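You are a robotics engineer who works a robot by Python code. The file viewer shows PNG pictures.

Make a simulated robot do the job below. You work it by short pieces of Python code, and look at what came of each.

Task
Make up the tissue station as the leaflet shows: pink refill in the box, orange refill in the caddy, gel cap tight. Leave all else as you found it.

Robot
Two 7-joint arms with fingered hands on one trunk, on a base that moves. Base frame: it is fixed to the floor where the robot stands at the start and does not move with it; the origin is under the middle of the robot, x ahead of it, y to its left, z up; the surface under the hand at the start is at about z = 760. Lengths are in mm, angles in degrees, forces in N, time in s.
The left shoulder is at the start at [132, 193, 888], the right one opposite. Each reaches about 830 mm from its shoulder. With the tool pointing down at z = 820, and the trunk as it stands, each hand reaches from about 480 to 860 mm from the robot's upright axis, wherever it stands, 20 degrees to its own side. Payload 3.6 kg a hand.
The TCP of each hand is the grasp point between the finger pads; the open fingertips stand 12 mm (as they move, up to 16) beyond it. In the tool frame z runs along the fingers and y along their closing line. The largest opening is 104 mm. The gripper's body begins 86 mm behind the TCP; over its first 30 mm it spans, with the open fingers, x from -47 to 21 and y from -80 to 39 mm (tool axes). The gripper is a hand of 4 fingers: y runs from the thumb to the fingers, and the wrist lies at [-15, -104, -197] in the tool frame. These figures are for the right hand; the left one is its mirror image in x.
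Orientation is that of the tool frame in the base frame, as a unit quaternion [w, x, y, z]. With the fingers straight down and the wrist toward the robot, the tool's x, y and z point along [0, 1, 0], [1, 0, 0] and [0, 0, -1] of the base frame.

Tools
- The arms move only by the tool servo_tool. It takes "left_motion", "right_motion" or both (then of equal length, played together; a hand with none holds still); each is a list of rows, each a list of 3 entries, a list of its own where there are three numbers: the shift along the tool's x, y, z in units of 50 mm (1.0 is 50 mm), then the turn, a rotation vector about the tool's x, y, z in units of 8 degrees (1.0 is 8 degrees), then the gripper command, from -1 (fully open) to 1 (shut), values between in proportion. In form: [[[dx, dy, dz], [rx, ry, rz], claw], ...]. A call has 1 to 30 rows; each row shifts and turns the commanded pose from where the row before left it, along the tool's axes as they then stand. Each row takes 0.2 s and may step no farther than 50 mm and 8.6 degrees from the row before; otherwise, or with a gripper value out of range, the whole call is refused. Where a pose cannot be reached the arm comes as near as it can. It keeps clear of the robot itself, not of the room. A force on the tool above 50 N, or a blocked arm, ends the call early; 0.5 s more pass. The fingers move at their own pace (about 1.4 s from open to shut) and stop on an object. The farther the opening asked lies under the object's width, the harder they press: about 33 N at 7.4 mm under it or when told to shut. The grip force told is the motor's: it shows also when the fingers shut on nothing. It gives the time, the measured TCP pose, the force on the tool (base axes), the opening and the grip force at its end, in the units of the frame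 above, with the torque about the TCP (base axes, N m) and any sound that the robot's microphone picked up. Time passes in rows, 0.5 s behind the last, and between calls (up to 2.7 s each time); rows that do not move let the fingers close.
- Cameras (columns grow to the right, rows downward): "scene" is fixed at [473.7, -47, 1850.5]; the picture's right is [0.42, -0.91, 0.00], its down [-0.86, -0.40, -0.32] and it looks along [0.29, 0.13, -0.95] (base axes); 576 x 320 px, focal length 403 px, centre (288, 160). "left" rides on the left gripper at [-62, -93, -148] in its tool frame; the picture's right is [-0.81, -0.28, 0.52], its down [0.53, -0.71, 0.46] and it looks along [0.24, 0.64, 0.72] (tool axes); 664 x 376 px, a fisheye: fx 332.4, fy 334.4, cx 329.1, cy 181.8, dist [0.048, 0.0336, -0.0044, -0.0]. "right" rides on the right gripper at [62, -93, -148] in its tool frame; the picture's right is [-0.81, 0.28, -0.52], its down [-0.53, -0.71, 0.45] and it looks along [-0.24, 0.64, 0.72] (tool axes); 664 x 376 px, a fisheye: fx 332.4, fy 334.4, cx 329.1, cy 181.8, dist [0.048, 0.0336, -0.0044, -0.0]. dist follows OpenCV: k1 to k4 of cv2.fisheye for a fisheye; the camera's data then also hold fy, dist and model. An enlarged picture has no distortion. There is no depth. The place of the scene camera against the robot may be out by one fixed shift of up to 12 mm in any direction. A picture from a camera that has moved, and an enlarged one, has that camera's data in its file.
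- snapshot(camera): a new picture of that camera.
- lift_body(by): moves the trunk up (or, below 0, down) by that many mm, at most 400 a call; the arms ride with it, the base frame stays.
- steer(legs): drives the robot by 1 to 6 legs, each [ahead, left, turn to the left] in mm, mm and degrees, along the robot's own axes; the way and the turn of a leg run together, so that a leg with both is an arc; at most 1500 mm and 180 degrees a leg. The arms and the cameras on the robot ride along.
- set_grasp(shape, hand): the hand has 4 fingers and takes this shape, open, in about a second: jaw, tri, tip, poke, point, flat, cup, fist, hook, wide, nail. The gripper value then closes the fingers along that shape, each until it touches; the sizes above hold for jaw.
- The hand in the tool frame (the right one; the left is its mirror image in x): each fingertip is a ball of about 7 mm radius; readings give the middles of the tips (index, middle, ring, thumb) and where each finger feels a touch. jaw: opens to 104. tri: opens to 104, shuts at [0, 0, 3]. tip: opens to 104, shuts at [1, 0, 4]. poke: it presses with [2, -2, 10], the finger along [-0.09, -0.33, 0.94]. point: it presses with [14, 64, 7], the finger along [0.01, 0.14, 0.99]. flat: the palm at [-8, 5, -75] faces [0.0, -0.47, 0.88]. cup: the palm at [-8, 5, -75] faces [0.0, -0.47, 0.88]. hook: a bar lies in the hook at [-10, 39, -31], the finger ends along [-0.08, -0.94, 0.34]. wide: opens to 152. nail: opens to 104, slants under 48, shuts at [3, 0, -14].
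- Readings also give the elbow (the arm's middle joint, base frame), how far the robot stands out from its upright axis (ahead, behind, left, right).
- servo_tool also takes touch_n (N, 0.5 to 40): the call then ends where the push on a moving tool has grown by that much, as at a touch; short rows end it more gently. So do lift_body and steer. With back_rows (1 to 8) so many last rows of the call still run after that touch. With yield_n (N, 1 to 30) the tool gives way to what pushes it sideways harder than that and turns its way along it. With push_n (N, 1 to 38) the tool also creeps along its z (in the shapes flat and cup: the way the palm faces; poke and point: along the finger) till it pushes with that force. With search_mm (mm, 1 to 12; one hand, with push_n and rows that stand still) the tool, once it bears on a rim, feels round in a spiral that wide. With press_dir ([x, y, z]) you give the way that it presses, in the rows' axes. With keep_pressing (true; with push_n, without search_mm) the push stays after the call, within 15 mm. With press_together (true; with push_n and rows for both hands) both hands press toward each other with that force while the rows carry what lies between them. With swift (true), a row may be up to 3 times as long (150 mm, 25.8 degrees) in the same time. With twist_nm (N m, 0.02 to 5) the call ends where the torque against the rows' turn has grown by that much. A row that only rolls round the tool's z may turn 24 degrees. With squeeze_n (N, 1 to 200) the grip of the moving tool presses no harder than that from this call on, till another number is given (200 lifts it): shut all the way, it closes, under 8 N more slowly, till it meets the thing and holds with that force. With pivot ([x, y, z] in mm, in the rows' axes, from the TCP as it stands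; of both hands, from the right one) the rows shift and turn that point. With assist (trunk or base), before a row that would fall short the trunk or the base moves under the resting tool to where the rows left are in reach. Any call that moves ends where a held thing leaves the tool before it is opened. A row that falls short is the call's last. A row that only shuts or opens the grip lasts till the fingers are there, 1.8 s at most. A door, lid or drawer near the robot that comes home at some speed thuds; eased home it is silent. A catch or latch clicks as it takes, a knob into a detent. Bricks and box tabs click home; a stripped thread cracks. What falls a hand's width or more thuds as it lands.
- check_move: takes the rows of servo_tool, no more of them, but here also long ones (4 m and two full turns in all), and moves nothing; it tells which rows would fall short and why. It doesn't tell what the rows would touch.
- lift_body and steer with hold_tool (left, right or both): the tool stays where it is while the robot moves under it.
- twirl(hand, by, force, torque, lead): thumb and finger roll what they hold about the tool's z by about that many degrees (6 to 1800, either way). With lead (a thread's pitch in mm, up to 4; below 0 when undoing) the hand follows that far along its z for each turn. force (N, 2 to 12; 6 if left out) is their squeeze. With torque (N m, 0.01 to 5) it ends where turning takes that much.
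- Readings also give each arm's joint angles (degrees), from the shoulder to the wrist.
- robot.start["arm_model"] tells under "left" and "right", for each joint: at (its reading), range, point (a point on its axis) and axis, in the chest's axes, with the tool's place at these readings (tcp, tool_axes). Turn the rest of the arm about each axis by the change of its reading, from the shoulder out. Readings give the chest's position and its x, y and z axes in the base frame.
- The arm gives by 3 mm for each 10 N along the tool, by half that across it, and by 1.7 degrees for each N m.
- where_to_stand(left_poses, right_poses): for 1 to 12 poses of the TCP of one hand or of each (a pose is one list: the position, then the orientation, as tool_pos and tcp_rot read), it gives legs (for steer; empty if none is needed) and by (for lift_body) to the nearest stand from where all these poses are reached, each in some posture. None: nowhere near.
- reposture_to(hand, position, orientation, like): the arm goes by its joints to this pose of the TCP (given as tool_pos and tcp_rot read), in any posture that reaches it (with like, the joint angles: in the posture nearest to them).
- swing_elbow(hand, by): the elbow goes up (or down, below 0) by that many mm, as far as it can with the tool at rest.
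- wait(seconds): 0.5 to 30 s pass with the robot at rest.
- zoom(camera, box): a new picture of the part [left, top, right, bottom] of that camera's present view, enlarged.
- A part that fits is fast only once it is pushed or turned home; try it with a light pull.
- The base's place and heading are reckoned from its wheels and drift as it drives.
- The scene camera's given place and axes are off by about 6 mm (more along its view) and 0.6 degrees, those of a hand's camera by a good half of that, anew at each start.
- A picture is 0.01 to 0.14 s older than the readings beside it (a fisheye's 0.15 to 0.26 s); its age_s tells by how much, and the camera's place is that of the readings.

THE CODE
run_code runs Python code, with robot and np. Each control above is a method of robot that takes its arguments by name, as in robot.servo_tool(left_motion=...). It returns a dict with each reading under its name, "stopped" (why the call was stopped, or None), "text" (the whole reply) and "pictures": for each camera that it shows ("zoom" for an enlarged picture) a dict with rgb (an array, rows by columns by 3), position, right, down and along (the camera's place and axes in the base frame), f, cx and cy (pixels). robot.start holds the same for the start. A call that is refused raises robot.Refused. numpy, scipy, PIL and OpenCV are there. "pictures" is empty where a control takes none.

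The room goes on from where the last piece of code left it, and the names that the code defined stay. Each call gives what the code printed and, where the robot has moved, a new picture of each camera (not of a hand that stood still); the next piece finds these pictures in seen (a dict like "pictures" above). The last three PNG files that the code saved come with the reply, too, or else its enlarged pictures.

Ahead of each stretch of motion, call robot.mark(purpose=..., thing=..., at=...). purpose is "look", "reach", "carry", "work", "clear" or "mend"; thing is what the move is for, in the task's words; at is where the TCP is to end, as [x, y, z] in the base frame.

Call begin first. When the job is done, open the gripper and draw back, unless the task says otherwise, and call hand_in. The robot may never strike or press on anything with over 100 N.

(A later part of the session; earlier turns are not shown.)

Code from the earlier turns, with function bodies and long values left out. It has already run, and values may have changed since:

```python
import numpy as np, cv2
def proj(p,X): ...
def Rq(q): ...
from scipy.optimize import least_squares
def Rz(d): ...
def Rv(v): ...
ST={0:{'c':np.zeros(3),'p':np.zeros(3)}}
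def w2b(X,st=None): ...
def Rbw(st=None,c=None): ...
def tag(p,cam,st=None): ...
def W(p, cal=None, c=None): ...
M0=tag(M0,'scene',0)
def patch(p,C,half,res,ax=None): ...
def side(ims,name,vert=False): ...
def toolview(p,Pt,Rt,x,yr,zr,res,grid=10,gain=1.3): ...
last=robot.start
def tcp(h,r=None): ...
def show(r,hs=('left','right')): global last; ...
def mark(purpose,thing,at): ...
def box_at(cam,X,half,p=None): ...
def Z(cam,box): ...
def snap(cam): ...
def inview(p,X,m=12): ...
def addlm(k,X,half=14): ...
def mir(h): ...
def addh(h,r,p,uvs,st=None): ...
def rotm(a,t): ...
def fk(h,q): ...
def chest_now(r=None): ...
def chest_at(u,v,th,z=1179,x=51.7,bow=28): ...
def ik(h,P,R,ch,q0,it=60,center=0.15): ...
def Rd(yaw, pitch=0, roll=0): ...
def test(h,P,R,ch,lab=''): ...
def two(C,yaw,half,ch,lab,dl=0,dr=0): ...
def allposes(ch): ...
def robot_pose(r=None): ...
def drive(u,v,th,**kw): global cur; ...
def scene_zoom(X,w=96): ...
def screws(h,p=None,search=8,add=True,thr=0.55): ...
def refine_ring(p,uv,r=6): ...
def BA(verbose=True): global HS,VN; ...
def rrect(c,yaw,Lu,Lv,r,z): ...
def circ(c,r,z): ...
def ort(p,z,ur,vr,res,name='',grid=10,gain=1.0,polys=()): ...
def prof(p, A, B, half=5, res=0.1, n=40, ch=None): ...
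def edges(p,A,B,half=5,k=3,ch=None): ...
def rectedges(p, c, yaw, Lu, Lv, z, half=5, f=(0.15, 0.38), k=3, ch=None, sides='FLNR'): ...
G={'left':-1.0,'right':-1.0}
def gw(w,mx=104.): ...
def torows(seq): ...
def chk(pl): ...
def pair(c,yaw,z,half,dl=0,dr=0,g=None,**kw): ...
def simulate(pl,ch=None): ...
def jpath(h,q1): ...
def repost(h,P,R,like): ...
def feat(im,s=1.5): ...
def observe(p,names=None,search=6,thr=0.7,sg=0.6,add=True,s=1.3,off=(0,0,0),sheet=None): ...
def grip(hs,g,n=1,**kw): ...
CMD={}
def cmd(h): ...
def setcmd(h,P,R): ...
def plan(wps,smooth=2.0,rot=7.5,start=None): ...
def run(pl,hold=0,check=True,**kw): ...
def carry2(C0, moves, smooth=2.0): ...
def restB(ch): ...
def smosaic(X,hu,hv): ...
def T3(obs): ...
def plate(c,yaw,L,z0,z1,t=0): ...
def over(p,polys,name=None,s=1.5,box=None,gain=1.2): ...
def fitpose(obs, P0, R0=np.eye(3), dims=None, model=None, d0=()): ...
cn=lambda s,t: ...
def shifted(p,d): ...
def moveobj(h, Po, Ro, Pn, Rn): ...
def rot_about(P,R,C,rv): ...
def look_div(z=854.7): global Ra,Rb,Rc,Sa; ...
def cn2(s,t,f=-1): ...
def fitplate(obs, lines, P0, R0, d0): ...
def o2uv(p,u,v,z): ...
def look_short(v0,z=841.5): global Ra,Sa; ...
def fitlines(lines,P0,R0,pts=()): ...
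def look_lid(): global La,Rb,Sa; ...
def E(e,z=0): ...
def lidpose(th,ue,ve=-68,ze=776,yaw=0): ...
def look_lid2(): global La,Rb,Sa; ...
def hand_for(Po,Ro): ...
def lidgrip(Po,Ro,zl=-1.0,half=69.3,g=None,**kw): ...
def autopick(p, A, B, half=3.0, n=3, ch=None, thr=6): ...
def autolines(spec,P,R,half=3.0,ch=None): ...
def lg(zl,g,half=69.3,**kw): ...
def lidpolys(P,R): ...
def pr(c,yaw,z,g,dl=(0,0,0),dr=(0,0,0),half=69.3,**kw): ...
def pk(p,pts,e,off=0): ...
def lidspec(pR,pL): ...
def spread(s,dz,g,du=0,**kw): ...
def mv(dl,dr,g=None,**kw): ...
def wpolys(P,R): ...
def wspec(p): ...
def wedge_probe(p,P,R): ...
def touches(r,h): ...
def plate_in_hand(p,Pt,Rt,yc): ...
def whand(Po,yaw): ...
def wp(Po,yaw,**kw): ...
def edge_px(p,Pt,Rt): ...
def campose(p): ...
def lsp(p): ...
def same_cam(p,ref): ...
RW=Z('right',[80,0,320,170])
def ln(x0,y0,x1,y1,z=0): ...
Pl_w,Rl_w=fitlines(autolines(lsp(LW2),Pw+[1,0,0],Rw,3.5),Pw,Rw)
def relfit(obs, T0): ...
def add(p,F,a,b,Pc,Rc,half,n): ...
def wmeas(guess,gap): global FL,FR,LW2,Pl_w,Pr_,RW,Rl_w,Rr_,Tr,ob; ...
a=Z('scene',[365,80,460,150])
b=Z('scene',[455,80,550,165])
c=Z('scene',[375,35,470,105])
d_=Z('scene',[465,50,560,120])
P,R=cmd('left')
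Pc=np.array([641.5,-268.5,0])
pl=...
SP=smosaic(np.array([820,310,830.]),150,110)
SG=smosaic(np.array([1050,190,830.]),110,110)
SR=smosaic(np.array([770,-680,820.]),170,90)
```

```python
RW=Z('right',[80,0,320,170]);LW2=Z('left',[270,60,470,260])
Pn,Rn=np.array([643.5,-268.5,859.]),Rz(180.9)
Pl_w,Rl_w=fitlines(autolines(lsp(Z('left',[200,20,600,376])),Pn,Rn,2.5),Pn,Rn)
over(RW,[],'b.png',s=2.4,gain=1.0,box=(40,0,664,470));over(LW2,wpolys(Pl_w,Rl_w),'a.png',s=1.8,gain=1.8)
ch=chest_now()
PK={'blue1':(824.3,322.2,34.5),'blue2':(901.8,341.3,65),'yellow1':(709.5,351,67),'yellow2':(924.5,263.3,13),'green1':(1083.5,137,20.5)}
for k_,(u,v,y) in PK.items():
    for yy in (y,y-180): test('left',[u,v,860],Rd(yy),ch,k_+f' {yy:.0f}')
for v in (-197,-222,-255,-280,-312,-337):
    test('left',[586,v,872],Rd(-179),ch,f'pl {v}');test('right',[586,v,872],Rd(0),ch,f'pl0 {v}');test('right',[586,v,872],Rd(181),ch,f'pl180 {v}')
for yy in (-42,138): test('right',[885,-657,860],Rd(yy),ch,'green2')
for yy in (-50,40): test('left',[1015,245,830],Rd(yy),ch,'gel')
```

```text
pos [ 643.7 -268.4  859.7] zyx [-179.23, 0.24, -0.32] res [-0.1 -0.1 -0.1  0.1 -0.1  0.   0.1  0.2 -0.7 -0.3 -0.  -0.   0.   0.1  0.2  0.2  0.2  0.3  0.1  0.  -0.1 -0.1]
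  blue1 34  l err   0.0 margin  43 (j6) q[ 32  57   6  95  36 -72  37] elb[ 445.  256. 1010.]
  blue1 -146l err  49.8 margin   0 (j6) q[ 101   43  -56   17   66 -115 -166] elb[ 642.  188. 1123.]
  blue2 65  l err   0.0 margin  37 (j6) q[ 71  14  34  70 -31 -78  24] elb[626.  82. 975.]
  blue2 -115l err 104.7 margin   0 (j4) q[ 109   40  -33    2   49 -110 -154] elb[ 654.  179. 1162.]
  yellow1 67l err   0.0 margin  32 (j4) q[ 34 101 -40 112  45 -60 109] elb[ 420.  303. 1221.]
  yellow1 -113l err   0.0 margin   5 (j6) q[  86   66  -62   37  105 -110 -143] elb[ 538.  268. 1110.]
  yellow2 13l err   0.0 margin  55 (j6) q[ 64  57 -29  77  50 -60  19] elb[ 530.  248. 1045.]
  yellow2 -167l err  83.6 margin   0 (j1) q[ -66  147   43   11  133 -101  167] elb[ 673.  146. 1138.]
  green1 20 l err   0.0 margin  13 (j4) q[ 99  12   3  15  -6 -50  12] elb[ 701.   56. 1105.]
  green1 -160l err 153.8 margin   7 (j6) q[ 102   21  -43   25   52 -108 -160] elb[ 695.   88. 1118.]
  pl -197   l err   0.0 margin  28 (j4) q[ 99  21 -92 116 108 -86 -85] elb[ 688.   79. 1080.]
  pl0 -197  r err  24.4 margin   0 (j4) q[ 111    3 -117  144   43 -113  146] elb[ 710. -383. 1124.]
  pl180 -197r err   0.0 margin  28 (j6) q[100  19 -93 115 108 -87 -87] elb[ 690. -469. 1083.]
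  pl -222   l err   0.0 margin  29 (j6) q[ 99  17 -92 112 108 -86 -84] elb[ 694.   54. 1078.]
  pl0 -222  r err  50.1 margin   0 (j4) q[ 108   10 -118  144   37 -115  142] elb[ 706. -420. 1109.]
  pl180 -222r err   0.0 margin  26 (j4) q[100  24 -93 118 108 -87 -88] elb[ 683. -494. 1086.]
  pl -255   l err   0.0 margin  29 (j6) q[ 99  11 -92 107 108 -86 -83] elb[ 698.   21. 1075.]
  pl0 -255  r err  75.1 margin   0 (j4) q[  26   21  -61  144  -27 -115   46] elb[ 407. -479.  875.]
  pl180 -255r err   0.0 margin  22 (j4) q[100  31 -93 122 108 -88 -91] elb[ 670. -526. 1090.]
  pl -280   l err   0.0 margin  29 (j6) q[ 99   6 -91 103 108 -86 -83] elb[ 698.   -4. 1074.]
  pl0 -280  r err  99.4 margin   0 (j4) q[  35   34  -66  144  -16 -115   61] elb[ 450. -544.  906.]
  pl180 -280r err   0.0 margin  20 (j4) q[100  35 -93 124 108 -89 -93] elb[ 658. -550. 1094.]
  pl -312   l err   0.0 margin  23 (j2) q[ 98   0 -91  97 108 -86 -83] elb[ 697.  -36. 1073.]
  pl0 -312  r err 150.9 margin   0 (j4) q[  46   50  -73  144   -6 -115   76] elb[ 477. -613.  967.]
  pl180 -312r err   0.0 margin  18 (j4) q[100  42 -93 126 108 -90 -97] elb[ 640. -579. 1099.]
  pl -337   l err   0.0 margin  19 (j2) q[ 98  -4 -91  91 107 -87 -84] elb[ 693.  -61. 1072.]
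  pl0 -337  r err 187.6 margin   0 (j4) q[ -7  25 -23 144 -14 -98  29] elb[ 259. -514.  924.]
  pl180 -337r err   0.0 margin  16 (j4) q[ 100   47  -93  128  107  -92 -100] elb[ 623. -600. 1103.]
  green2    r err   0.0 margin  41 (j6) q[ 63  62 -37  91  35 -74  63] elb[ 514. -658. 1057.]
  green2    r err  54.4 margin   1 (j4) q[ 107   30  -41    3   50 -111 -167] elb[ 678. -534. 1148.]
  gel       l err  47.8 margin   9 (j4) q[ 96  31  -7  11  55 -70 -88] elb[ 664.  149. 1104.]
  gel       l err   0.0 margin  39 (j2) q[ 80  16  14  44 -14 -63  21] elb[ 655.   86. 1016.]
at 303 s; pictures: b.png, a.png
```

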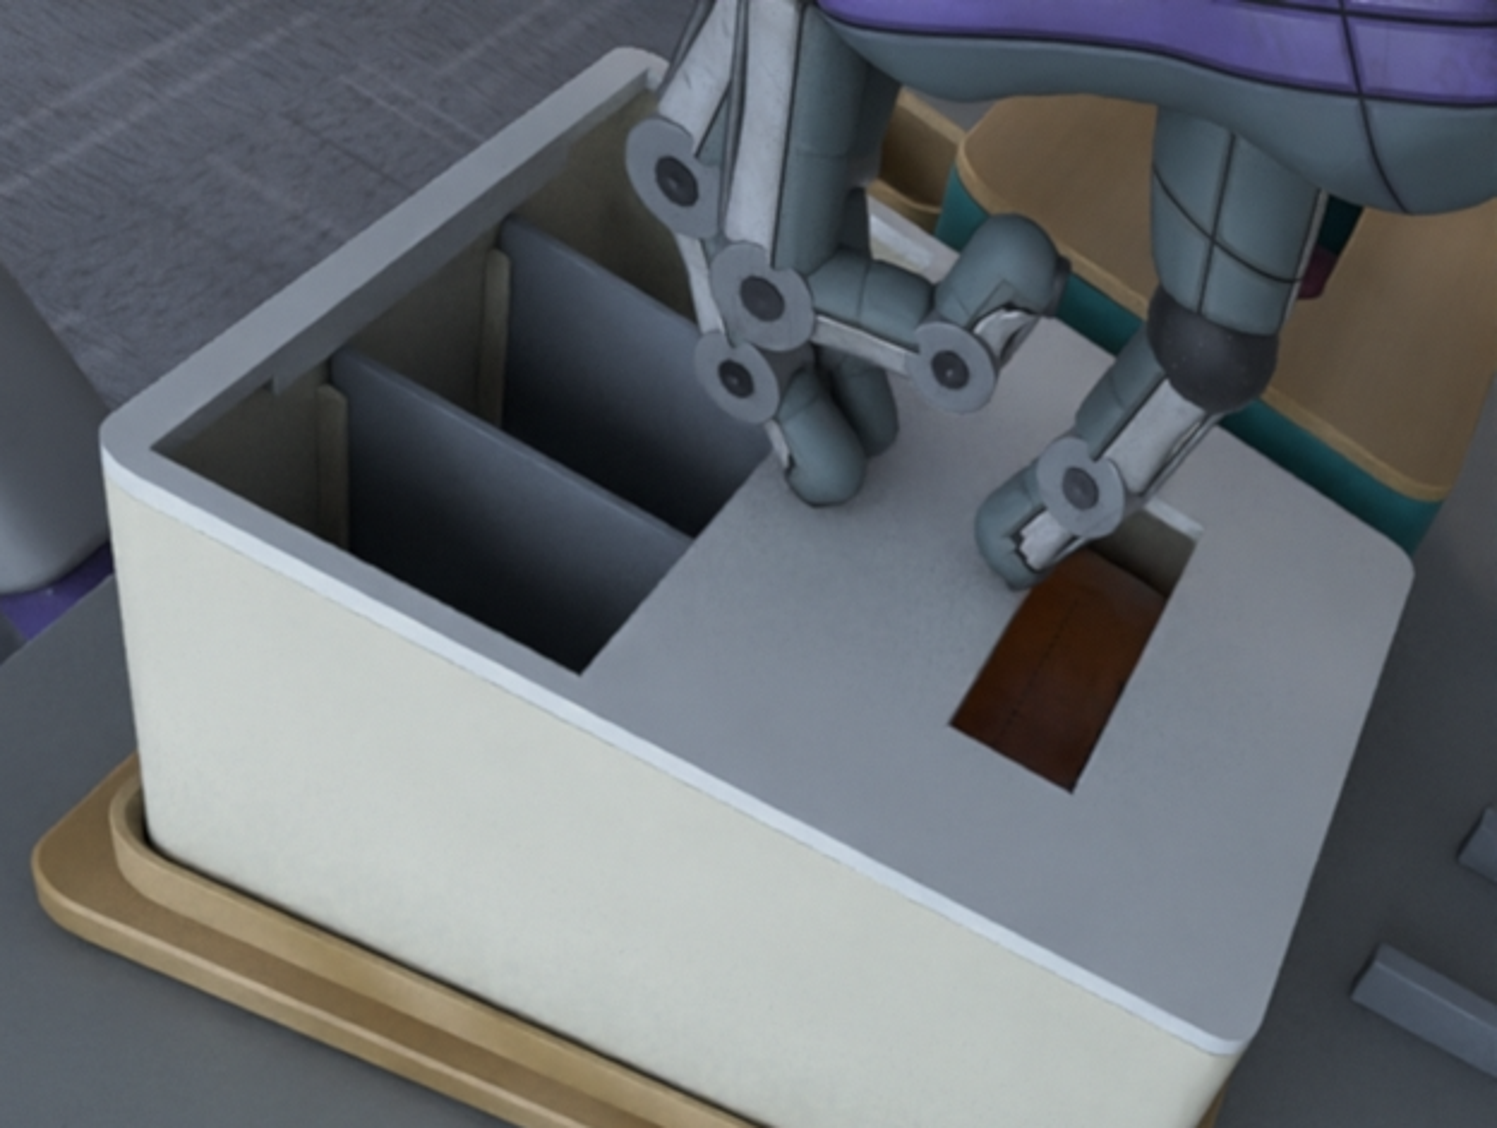

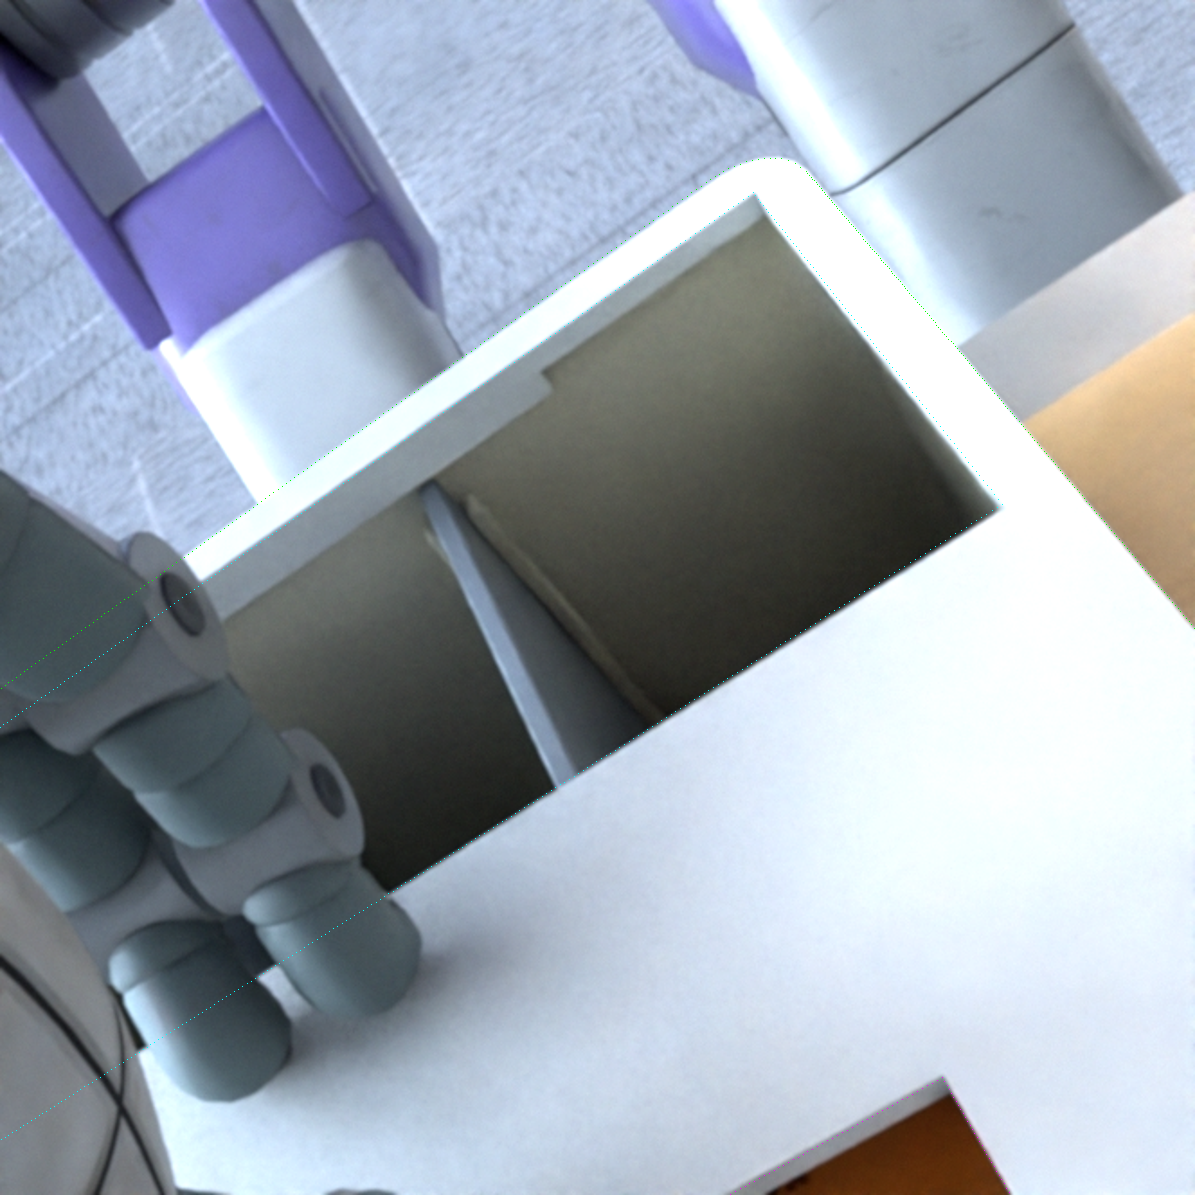

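```python
ch=chest_now()
for v in (-197,-255,-312,-337):
    test('left',[587,v,975],Rd(-179),ch,f'hov {v}')
test('right',[587,-337,975],Rd(181),ch,'hov');test('right',[587,-312,975],Rd(181),ch,'hov')
for k_,(u,v,y) in PK.items(): test('left',[u,v,975],Rd(y),ch,k_+' up')
def sim2(pl):
    for h,s in pl.items():
        q=np.array(last[h+'_joint angles']);rows=[]
        for i,(P,R,g) in enumerate(s[1:]):
            q,err,mg,el=ik(h,P,R,ch,q,16,0.05)
            if i%4==0 or i==len(s)-2: print(i,P.round(),'err',round(err,1),'mg',round(mg.min()),'j',mg.argmin()+1,q.round(),el.round())
u,v,y=PK['blue1']
pl=plan([dict(left=([660,-240,900],Rd(-170),-1),v=25,rot=8.5),dict(left=([800,0,940],Rd(-80),-1),v=40,rot=8.5),dict(left=([u,v-40,935],Rd(y-8),-1),v=40,rot=8.5),dict(left=([u,v,860],Rd(y),-1),v=20),
   dict(left=([u-10,v-10,975],Rd(y-10),1),v=30),dict(left=([780,50,980],Rd(-80),1),v=40,rot=8.5),dict(left=([587,-197,975],Rd(-179),1),v=40,rot=8.5),dict(left=([587,-197,872],Rd(-179),1),v=25)])
sim2(pl);print(chk(pl))
```

```text
hov -197  l err   0.0 margin  25 (j4) q[111  21 -84 119 123 -90 -79] elb[ 702.   78. 1143.]
  hov -255  l err   0.0 margin  26 (j6) q[110  10 -84 111 121 -89 -77] elb[ 712.   19. 1139.]
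  hov -312  l err   0.0 margin  23 (j2) q[110   0 -84 100 120 -89 -77] elb[ 712.  -38. 1139.]
  hov -337  l err   0.0 margin  18 (j2) q[110  -5 -84  95 120 -90 -78] elb[ 708.  -63. 1140.]
  hov       r err   0.0 margin  12 (j4) q[114  48 -86 132 125 -96 -94] elb[ 631. -603. 1162.]
  hov       r err   0.0 margin  14 (j4) q[113  42 -86 130 125 -94 -91] elb[ 649. -581. 1159.]
  blue1 up  l err   0.0 margin  44 (j4) q[ 12  99   8 100  66 -57  57] elb[ 445.  301. 1216.]
  blue2 up  l err   0.0 margin  27 (j6) q[ 85  11  38  75 -41 -88  12] elb[ 670.   69. 1032.]
  yellow1 upl err   0.0 margin  21 (j6) q[-17  75  53 116  47 -94  76] elb[ 373.  301. 1120.]
  yellow2 upl err   0.0 margin  43 (j6) q[ 79  63 -34  82  57 -72  21] elb[ 540.  264. 1098.]
  green1 up l err   0.0 margin  32 (j4) q[103  20 -29  34  22 -69  19] elb[ 696.   88. 1124.]
0 [ 645. -265.  875.] err 0.0 mg 25 j 6 [101.   9. -90.  94. 111. -90. -92.] [ 701.   10. 1085.]
4 [ 688. -192.  908.] err 0.0 mg 31 j 6 [103.  28. -84. 103. 113. -84. -79.] [ 682.  114. 1104.]
8 [ 740. -102.  923.] err 0.0 mg 37 j 4 [100.  49. -78. 107. 112. -75. -65.] [ 622.  208. 1115.]
12 [792. -13. 938.] err 0.0 mg 38 j 4 [ 98.  63. -73. 106. 109. -66. -49.] [ 561.  260. 1129.]
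16 [807.  76. 939.] err 0.0 mg 34 j 4 [ 94.  78. -71. 110.  99. -54. -25.] [ 492.  292. 1148.]
20 [814. 165. 937.] err 0.0 mg 33 j 4 [ 92.  87. -71. 111.  81. -48.   9.] [ 447.  304. 1165.]
24 [822. 254. 936.] err 0.0 mg 36 j 4 [ 90.  89. -70. 108.  62. -54.  44.] [ 438.  305. 1169.]
28 [824. 307. 888.] err 0.0 mg 45 j 4 [ 85.  86. -72.  99.  53. -53.  60.] [ 449.  303. 1157.]
32 [818. 316. 931.] err 0.0 mg 44 j 4 [ 87.  90. -68. 100.  60. -55.  50.] [ 434.  305. 1170.]
36 [807. 260. 976.] err 0.0 mg 38 j 4 [ 89.  94. -63. 106.  78. -53.  22.] [ 416.  307. 1184.]
40 [796. 176. 978.] err 0.0 mg 35 j 4 [ 89.  90. -62. 109.  98. -54. -14.] [ 431.  306. 1176.]
44 [785.  92. 979.] err 0.0 mg 36 j 4 [ 90.  79. -59. 108. 110. -66. -40.] [ 483.  295. 1152.]
48 [747.   8. 979.] err 0.0 mg 33 j 4 [ 92.  67. -59. 111. 114. -79. -57.] [ 539.  271. 1128.]
52 [682. -76. 977.] err 0.0 mg 26 j 4 [ 96.  53. -64. 118. 117. -89. -65.] [ 601.  227. 1110.]
56 [ 616. -159.  976.] err 0.0 mg 22 j 6 [102.  32. -74. 121. 119. -93. -72.] [ 674.  134. 1110.]
60 [ 587. -197.  921.] err 0.0 mg 25 j 6 [102.  21. -86. 118. 113. -90. -81.] [ 693.   79. 1097.]
63 [ 587. -197.  872.] err 0.0 mg 28 j 4 [ 99.  21. -92. 116. 108. -87. -86.] [ 688.   79. 1079.]
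64 rows: every row is in reach
True
at 303 s; pictures: scene
```

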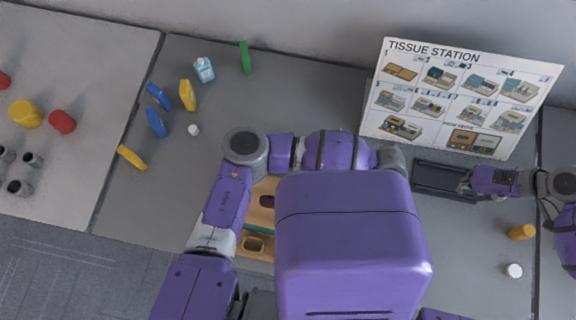

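```python
def colmask(p,col):
    a=cv2.GaussianBlur(np.asarray(p['rgb']).astype(np.float32),(0,0),0.8);R_,G_,B_=a[...,0],a[...,1],a[...,2];s=R_+G_+B_+15
    return {'blue':(B_-R_)/s-0.17,'yellow':(R_+G_-2*B_)/s-0.27,'green':(2*G_-R_-B_)/s-0.16}[col]
def contour(p,col,X):
    m=(colmask(p,col)>0).astype('uint8');n,lab=cv2.connectedComponents(m);uv=proj(W(p),np.asarray(X,float)).round().astype(int);l=lab[uv[1],uv[0]]
    if l==0: return None
    c=max(cv2.findContours((lab==l).astype('uint8'),cv2.RETR_EXTERNAL,cv2.CHAIN_APPROX_NONE)[0],key=len)[:,0,:].astype(float)
    h,w=m.shape;return c[(c[:,0]>1)&(c[:,1]>1)&(c[:,0]<w-2)&(c[:,1]<h-2)]
ANG=np.radians(np.arange(0,360,2.));DIR=np.stack([np.cos(ANG),np.sin(ANG)],1)
def box_sd(q,c,P,R,L,T,H,r):
    # signed distance (mm) of contour pixels to the outline of a rounded box; P = middle of its top face
    K=np.array([[a*(L/2-r),b*(T/2-r),z] for a in(-1,1) for b in(-1,1) for z in(-r,-H+r)])@R.T+P
    uv=proj(q,K);dep=np.linalg.norm(K-q['position'],axis=1);rp=np.linalg.norm(proj(q,K+r*np.asarray(q['right']))-uv,axis=1)
    hull=cv2.convexHull(uv.astype(np.float32),returnPoints=False)[:,0];e=uv[np.roll(hull,-1)]-uv[hull];e/=np.linalg.norm(e,axis=1)[:,None]+1e-9;D=np.vstack([DIR,e@[[0,-1],[1,0]],e@[[0,1],[-1,0]]])
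    sup=(uv@D.T+rp[:,None]).max(0);return ((c@D.T-sup).max(1)+0.5)*r/rp.mean()
names=list(PK);pics={'blue1':SP,'blue2':SP,'yellow1':SP,'yellow2':SP,'green1':SG}
PK['green2']=(885,-657,-42);names.append('green2');pics['green2']=M0
cs={k_:contour(pics[k_],k_[:-1],[PK[k_][0],PK[k_][1],864])[::2] for k_ in names};qs={k_:W(pics[k_]) for k_ in names}
def f(x):
    return np.concatenate([box_sd(qs[k_],cs[k_],np.array([x[4+3*i],x[5+3*i],761+x[2]]),Rz(x[6+3*i]),*x[:4]) for i,k_ in enumerate(names)])
r_=least_squares(f,np.concatenate([[52,22,104,3.5]]+[PK[k_] for k_ in names]),loss='soft_l1',f_scale=0.4)
print(r_.x[:4],np.sqrt(np.mean(r_.fun**2)),np.median(np.abs(r_.fun)));PD=r_.x[:4].copy()
for i,k_ in enumerate(names): PK[k_]=tuple(r_.x[4+3*i:7+3*i]);print(k_,np.round(PK[k_],1))
def boxpolys(P,R,L,T,H):
    c=np.array([[1,1],[1,-1],[-1,-1],[-1,1],[1,1]])*[L/2,T/2];top=np.c_[c,np.zeros(5)];bot=top-[0,0,H]
    return [top@R.T+P,bot@R.T+P]+[np.array([top[i],bot[i]])@R.T+P for i in range(4)]
over(SP,sum([boxpolys(np.array([PK[k_][0],PK[k_][1],761+PD[2]]),Rz(PK[k_][2]),*PD[:3]) for k_ in names[:4]],[]),'a.png',s=1.6);pass
```

```text
[ 50.   22.4 106.2   4.3] 1.7963293392204531 0.26513690022791636
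blue1 [824.2 322.5  34.9]
blue2 [904.3 340.8  58.3]
yellow1 [710.3 351.8  67.3]
yellow2 [925.2 264.2  13.8]
green1 [1083.8  137.2   22. ]
green2 [ 884.6 -655.7  -45.5]
at 303 s; pictures: a.png
```

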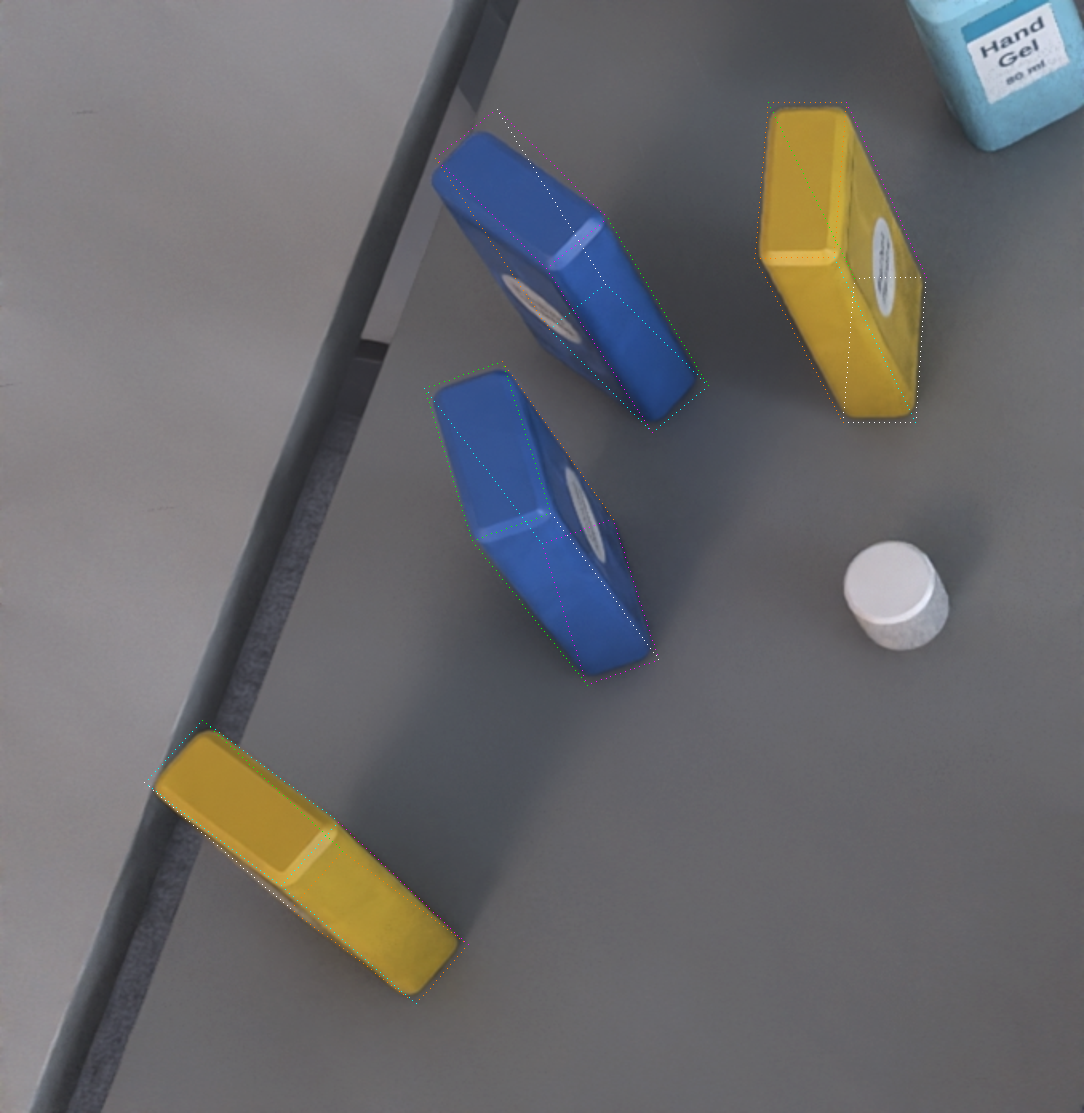

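```python
def cvx(c):
    h=cv2.convexHull(c.astype(np.float32));d=np.array([cv2.pointPolygonTest(h,(float(x),float(y)),True) for x,y in c]);return c[d<1.5]
cs={k_:cvx(contour(pics[k_],k_[:-1],[PK[k_][0],PK[k_][1],864]))[::2] for k_ in names}
PK['blue2']=(901.8,341.3,65)
r_=least_squares(f,np.concatenate([[50,22,105,4]]+[PK[k_] for k_ in names]),loss='cauchy',f_scale=0.4)
print(r_.x[:4],np.sqrt(np.mean(r_.fun**2)),np.median(np.abs(r_.fun)));PD=r_.x[:4].copy()
for i,k_ in enumerate(names): PK[k_]=tuple(r_.x[4+3*i:7+3*i]);print(k_,np.round(PK[k_],1),len(cs[k_]))
def pkpose(k_): return np.array([PK[k_][0],PK[k_][1],761+PD[2]]),Rz(PK[k_][2])
side([over(SP,sum([boxpolys(*pkpose(k_),*PD[:3]) for k_ in names[:4]],[]),s=1.3),over(M0,boxpolys(*pkpose('green2'),*PD[:3]),s=3,box=tuple((proj(W(M0),pkpose('green2')[0])+[-170,-80]).astype(int))+tuple((proj(W(M0),pkpose('green2')[0])+[80,170]).astype(int)))],'a.png')
```

```text
[ 50.   22.9 107.1   4.9] 0.2513378324451727 0.1535815736888834
blue1 [824.2 322.1  34.2] 212
blue2 [901.7 342.   66.9] 149
yellow1 [710.  351.7  67.6] 171
yellow2 [924.9 264.   13.9] 229
green1 [1083.6  137.1   22.5] 226
green2 [ 885.1 -655.   -43.3] 176
at 303 s; pictures: a.png
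```

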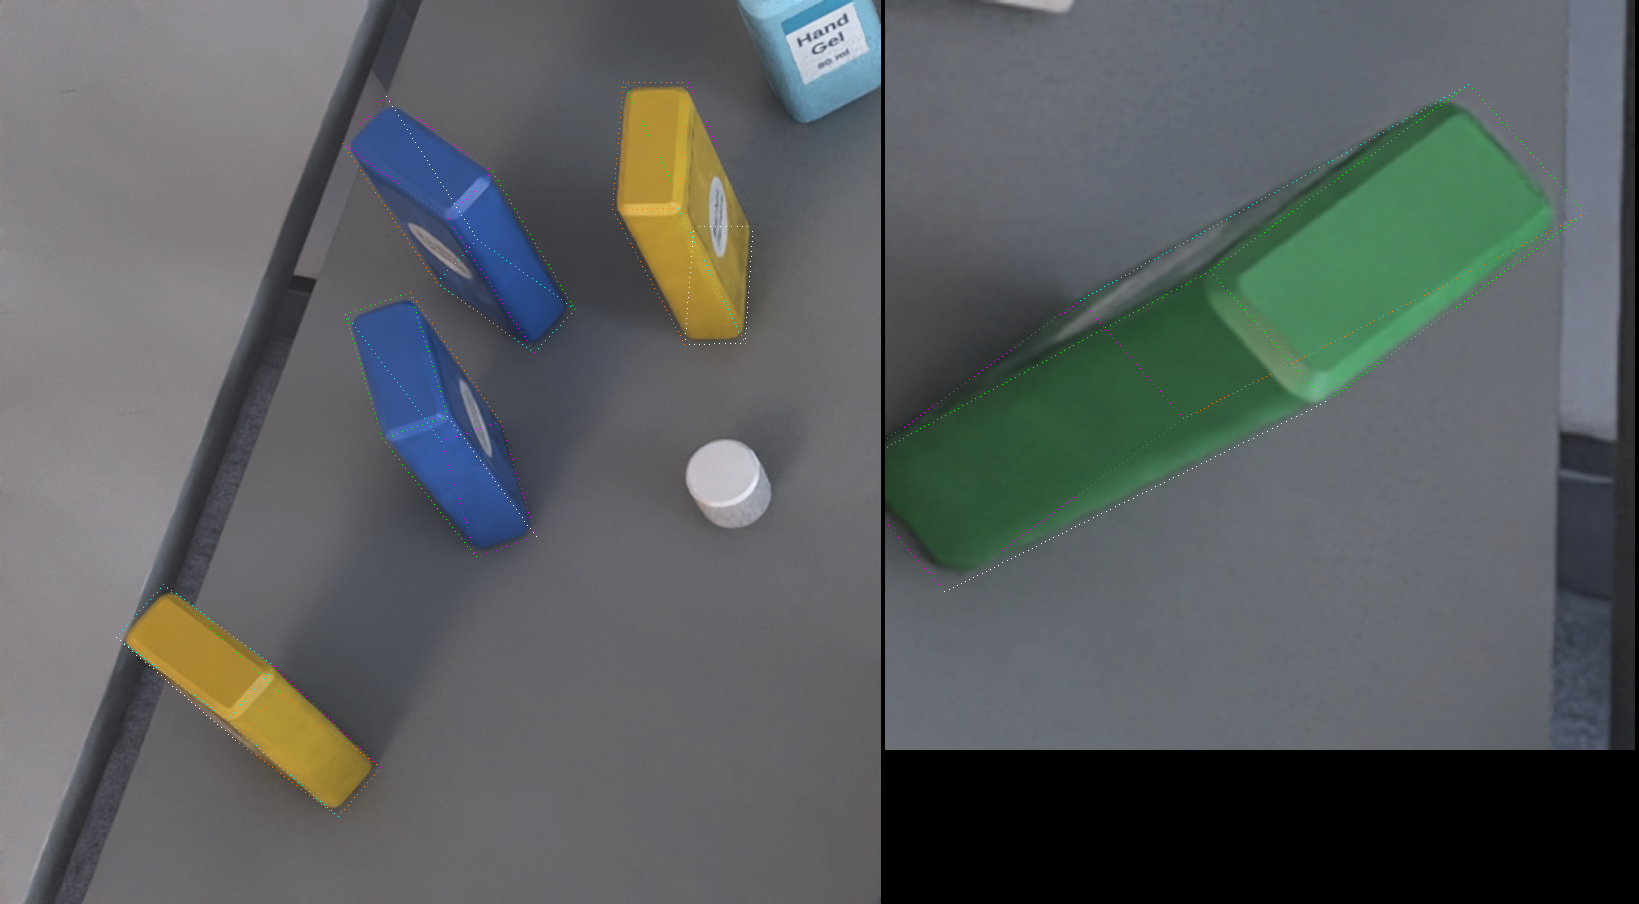

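```python
CMD.pop('left',None);P,R=cmd('left');u,v,y=PK['blue1']
mark('reach','blue pack',[u,v,900])
pl=plan([dict(left=(P+[4,4,24],R,gw(30)),v=15),dict(left=([740,-80,935],Rd(-100),gw(70)),v=40,rot=8.5),dict(left=([805,190,930],Rd(-15),-1),v=40,rot=8.5),dict(left=([u,v,905],Rd(y),-1),v=30,rot=8.5)])
r=run(pl)
if r and not r['stopped']:
    r=robot.set_grasp(shape='tip',hand='left');G['left']=-1;show(r,['left'])
def packfit(p,col,P0,R0,full=False,X=None,thr=1.5):
    q=W(p);c=contour(p,col,P0+R0@[0,0,-2] if X is None else X)
    if c is None: print('no pack');return P0,R0
    c=cvx(c)[::2]
    def pose(x): return (P0+x[:3],Rv(x[3:6])@R0) if full else (P0+[x[0],x[1],0],Rz(x[2])@R0)
    x=np.zeros(6 if full else 3)
    for sc in (2.0,0.4):
        r=least_squares(lambda x:np.concatenate([box_sd(q,c,*pose(x),*PD),0.02*x]),x,loss='cauchy',f_scale=sc);x=r.x
    print('pack shift',np.round(x,1).tolist(),'n',len(c),'inl',round(float(np.mean(np.abs(r.fun)<0.6)),2));return pose(x)
LP=Z('left',[200,30,540,370]);over(LP,boxpolys(*pkpose('blue1'),*PD[:3]),'a.png',s=1.6,gain=1.5);pass
```

```text
29 rows: every row is in reach
l P[823.7 323.3 902. ] yaw 34.3 tilt 0.3 F[0.4 0.  0. ] M[-0.04, 0.01, 0.0] w 97.2 g 0.1 elb[ 448.1  302.6 1160.6] q[ 88  86 -74  97  55 -55  59]
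t 309.0 left joints allow a turn about the tool's z of: [110.0, -130.0]
  off l [-0.6  1.2 -3. ] [0.19, 0.29, 0.12]
l P[823.5 323.1 902. ] yaw 34.2 tilt 0.4 F[-0.3  0.3 -0.6] M[-0.01, -0.01, 0.02] w 96.6 g 0.2 elb[ 448.1  302.6 1160.6] q[ 88  86 -74  97  55 -55  59]
t 309.9
at 310 s; pictures: scene, left, a.png
```

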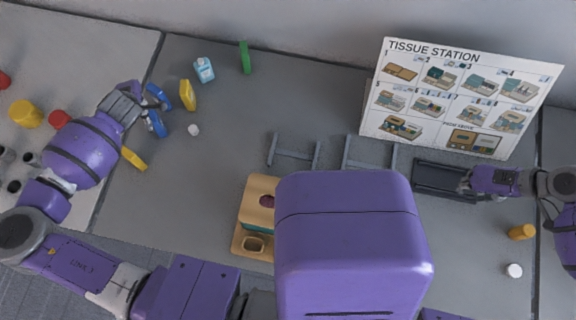

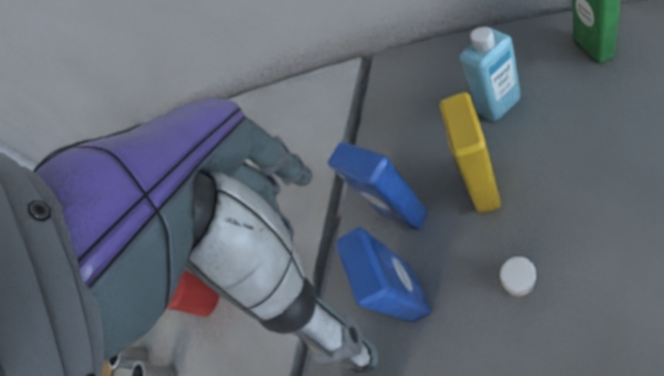

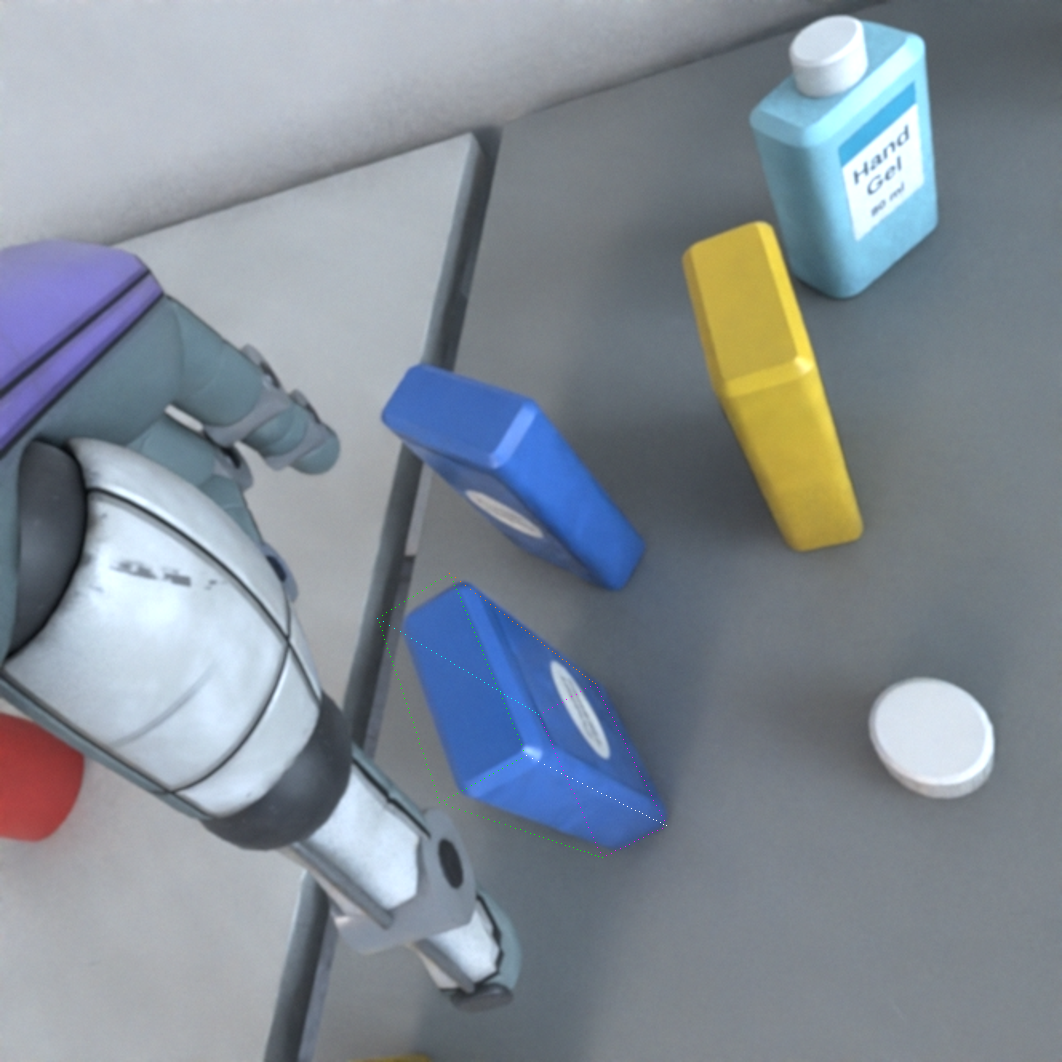

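```python
for k_ in ('blue1','blue2','yellow2'):
    P0,R0=pkpose(k_);Pp,Rp=packfit(LP,k_[:-1],P0,R0,X=P0+[0,-4,-8])
def joint(p,ks):
    q=W(p);cc={k_:cvx(contour(p,k_[:-1],pkpose(k_)[0]+[0,-4,-8]))[::2] for k_ in ks}
    def f(x): return np.concatenate([box_sd(q,cc[k_],pkpose(k_)[0]+x[:3],pkpose(k_)[1],PD[0]+x[3],PD[1]+x[4],PD[2]+x[5],PD[3]+x[6]) for k_ in ks])
    r=least_squares(f,np.array([0,-3.,0,0,0,0,0]),loss='cauchy',f_scale=0.5);print(np.round(r.x,1),np.median(np.abs(r.fun)))
joint(LP,('blue1','blue2','yellow2'))
screws('left',search=12);screws('right',search=12);BA()
for k_ in ('blue1','blue2','yellow2'):
    P0,R0=pkpose(k_);Pp,Rp=packfit(LP,k_[:-1],P0,R0,X=P0+[0,-4,-8])
joint(LP,('blue1','blue2','yellow2'))
```

```text
pack shift [0.6, -4.0, 0.5] n 221 inl 0.88
pack shift [-0.1, -4.6, -1.4] n 138 inl 0.76
pack shift [0.0, -3.9, -1.2] n 236 inl 0.87
[ 0.6 -3.6 -1.4  1.   0.6 -2.   0.8] 0.19893893033653529
screws left [-1.1  0.4]0.70 [-2.2  0.5]0.25 [-2.   0.4]0.31 [ 1.5 -2.7]0.33
screws right [-0.8  0.6]0.93 [-0.8  0.6]0.89 [-0.8  0.6]0.92 [-0.8  0.6]0.95
{'scene': [-3.51, -1.77, 7.31, 0.47, -0.12, -0.37], 'left': [2.26, -1.19, 3.23, 0.11, 0.09, 0.47], 'right': [2.81, -1.5, 1.18, -0.03, -0.33, -0.06]} {2: [-2.65, -0.34, 0.43], 3: [0.91, 1.11, 0.5], 4: [0.94, 5.47, -0.04]}
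rms 0.32 worst [('tr4', 'left', 1, 1.5), ('tr3', 'left', 0, 0.8), ('wd3', 'right', 0, 0.7), ('wd2', 'right', 0, 0.7)] hand [0.8 1.  0.9 0.9 1.  0.4 0.5 0.2 0.1 0.2 0.2 0.1 0.1 0.1 0.  0.1] view noise [0.2, 0.11, 0.02, 0.26, 0.09, 0.08, 0.14, 0.07]
pack shift [5.6, -3.7, 0.1] n 221 inl 0.88
pack shift [5.2, -4.5, -0.9] n 138 inl 0.82
pack shift [4.1, -4.4, -0.3] n 236 inl 0.89
[ 5.4 -3.8 -1.1  0.2  0.6 -1.5  0.4] 0.20294604426056045
at 312 s; pictures: 673_zoom.png, 674_zoom.png
```

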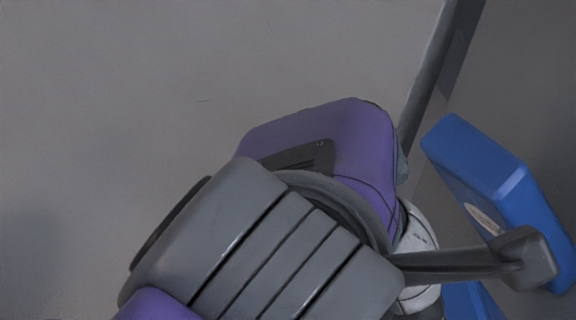

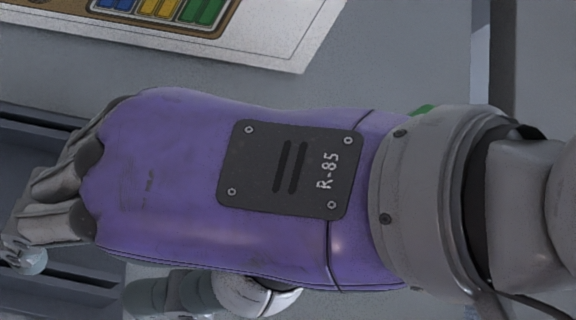

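```python
ST[4]['c']=np.array([-0.49,1.73,0.36])
OFF=np.array([0.4,-3.9,-1.2]);PD=np.array([50.6,23.0,105.5,5.2]);TOP=866.6
def pkpose(k_): return np.array([PK[k_][0],PK[k_][1],868.0]),Rz(PK[k_][2])
P0,R0=pkpose('blue1');Pp=P0+OFF;y=PK['blue1'][2]
CMD.pop('left',None);P,R=cmd('left')
mark('reach','blue pack',[Pp[0],Pp[1],860])
r=run(plan([dict(left=([Pp[0],Pp[1],885],Rd(y),gw(70)),v=8,n=4),dict(left=([Pp[0],Pp[1],860],Rd(y),gw(66)),v=8)]),hold=1,touch_n=4)
Pt,Rt=tcp('left');print('tips in pack frame',(np.array(r['left_fingertips'])[[0,3]]@Rt.T+Pt-Pp)@R0)
LP=Z('left',[230,130,460,360]);over(LP,boxpolys(Pp,R0,*PD[:3]),'a.png',s=1.4,gain=1.5);pass
```

```text
10 rows: every row is in reach
l P[825.4 316.7 859.2] yaw 34.1 tilt 0.2 F[ 0.7  1.2 -0.1] M[-0.02, -0.03, 0.01] w 68.9 g 0.0 elb[ 458.6  299.7 1150.3] q[ 84  84 -76  95  50 -50  64]
t 315.0 left joints allow a turn about the tool's z of: [30.0, -120.0]
  off l [ 0.8 -1.6 -0.8] [-0.16, -0.03, -0.13]
tips in pack frame [[ 40.3  -2.4 -12.9]
 [-41.3  -1.7 -10.6]]
at 315 s; pictures: scene, left, a.png
```

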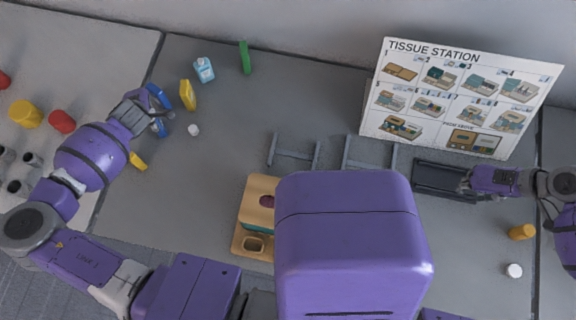

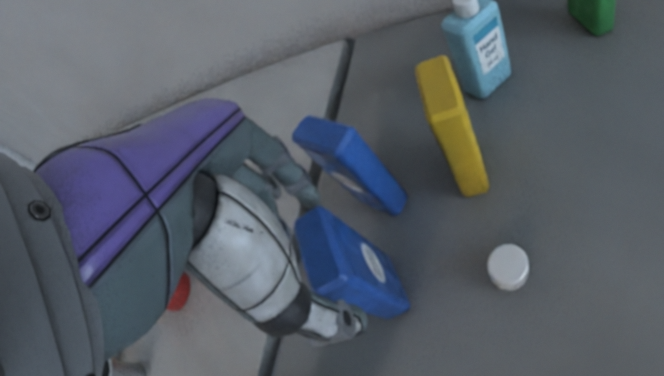

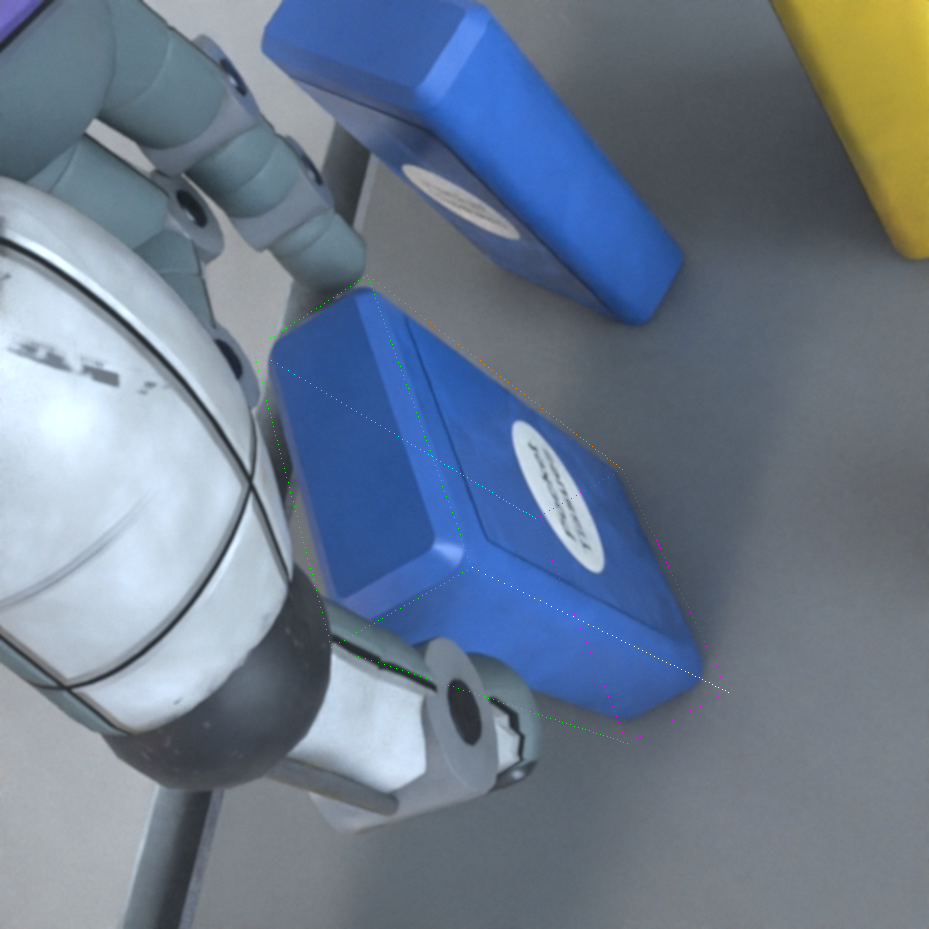

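```python
P,R=cmd('left')
r=run(plan([dict(left=(P+R0@[0.3,1.8,0.5],R,gw(58)),n=2)]))
r=grip('left',1,2,squeeze_n=8)
Pt,Rt=tcp('left');PREL=(Rt.T@(Pp-Pt),Rt.T@R0);print(PREL[0])
mark('carry','blue pack',[587,-197,975])
P,R=cmd('left')
r=run(plan([dict(left=(P+[0,0,25],R,1),v=10)]),hold=1)
Pt,Rt=tcp('left');LP=Z('left',[230,130,460,360]);over(LP,boxpolys(Pt+Rt@PREL[0],Rt@PREL[1],*PD[:3]),'a.png',s=1.4,gain=1.5);pass
```

```text
4 rows: every row is in reach
l P[823.9 319.2 861.2] yaw 34.1 tilt 0.2 F[ 0.1  0.3 -0.1] M[-0.04, -0.04, -0.03] w 54.1 g 0.0 elb[ 453.6  302.9 1153.3] q[ 84  84 -76  95  51 -50  63]
t 316.6 left joints allow a turn about the tool's z of: [30.0, -120.0]
  off l [ 0.  -0.7  0.7] [-0.16, -0.03, -0.13]
l P[823.9 319.2 861. ] yaw 34.1 tilt 0.2 F[ 0.6  0.4 -1. ] M[0.0, 0.0, 0.02] w 45.8 g 7.8 elb[ 453.6  302.9 1153.3] q[ 84  84 -76  95  50 -50  63]
t 318.2 left_mean force: [-0.25, -0.22, -0.3] | left_touch: [[0.0, 26.1, 3.2], -, -, [-0.3, -25.6, 3.4]] | right_mean force: [0.06, -0.13, -0.29] | left joints allow a turn about the tool's z of: [30.0, -120.0]
  tips [[0.0, 30.4, 3.8], [9.3, -4.0, -53.6], [24.8, -7.2, -62.0], [0.8, -30.8, 2.8]]
[-1.2  0.  -5.8]
5 rows: every row is in reach
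l P[825.  318.6 885.4] yaw 34.1 tilt 0.2 F[ 0.2 -0.4  0.4] M[-0.03, -0.03, 0.01] w 45.8 g 7.8 elb[ 451.6  301.7 1155.6] q[ 86  86 -74  97  53 -53  61]
t 319.6 left_touch: [[0.1, 26.5, 3.7], -, -, [0.4, -24.5, 2.7]] | left joints allow a turn about the tool's z of: [100.0, -130.0]
  off l [ 1.1 -1.3 -0.1] [-0.16, -0.03, -0.13]
at 320 s; pictures: scene, left, a.png
```

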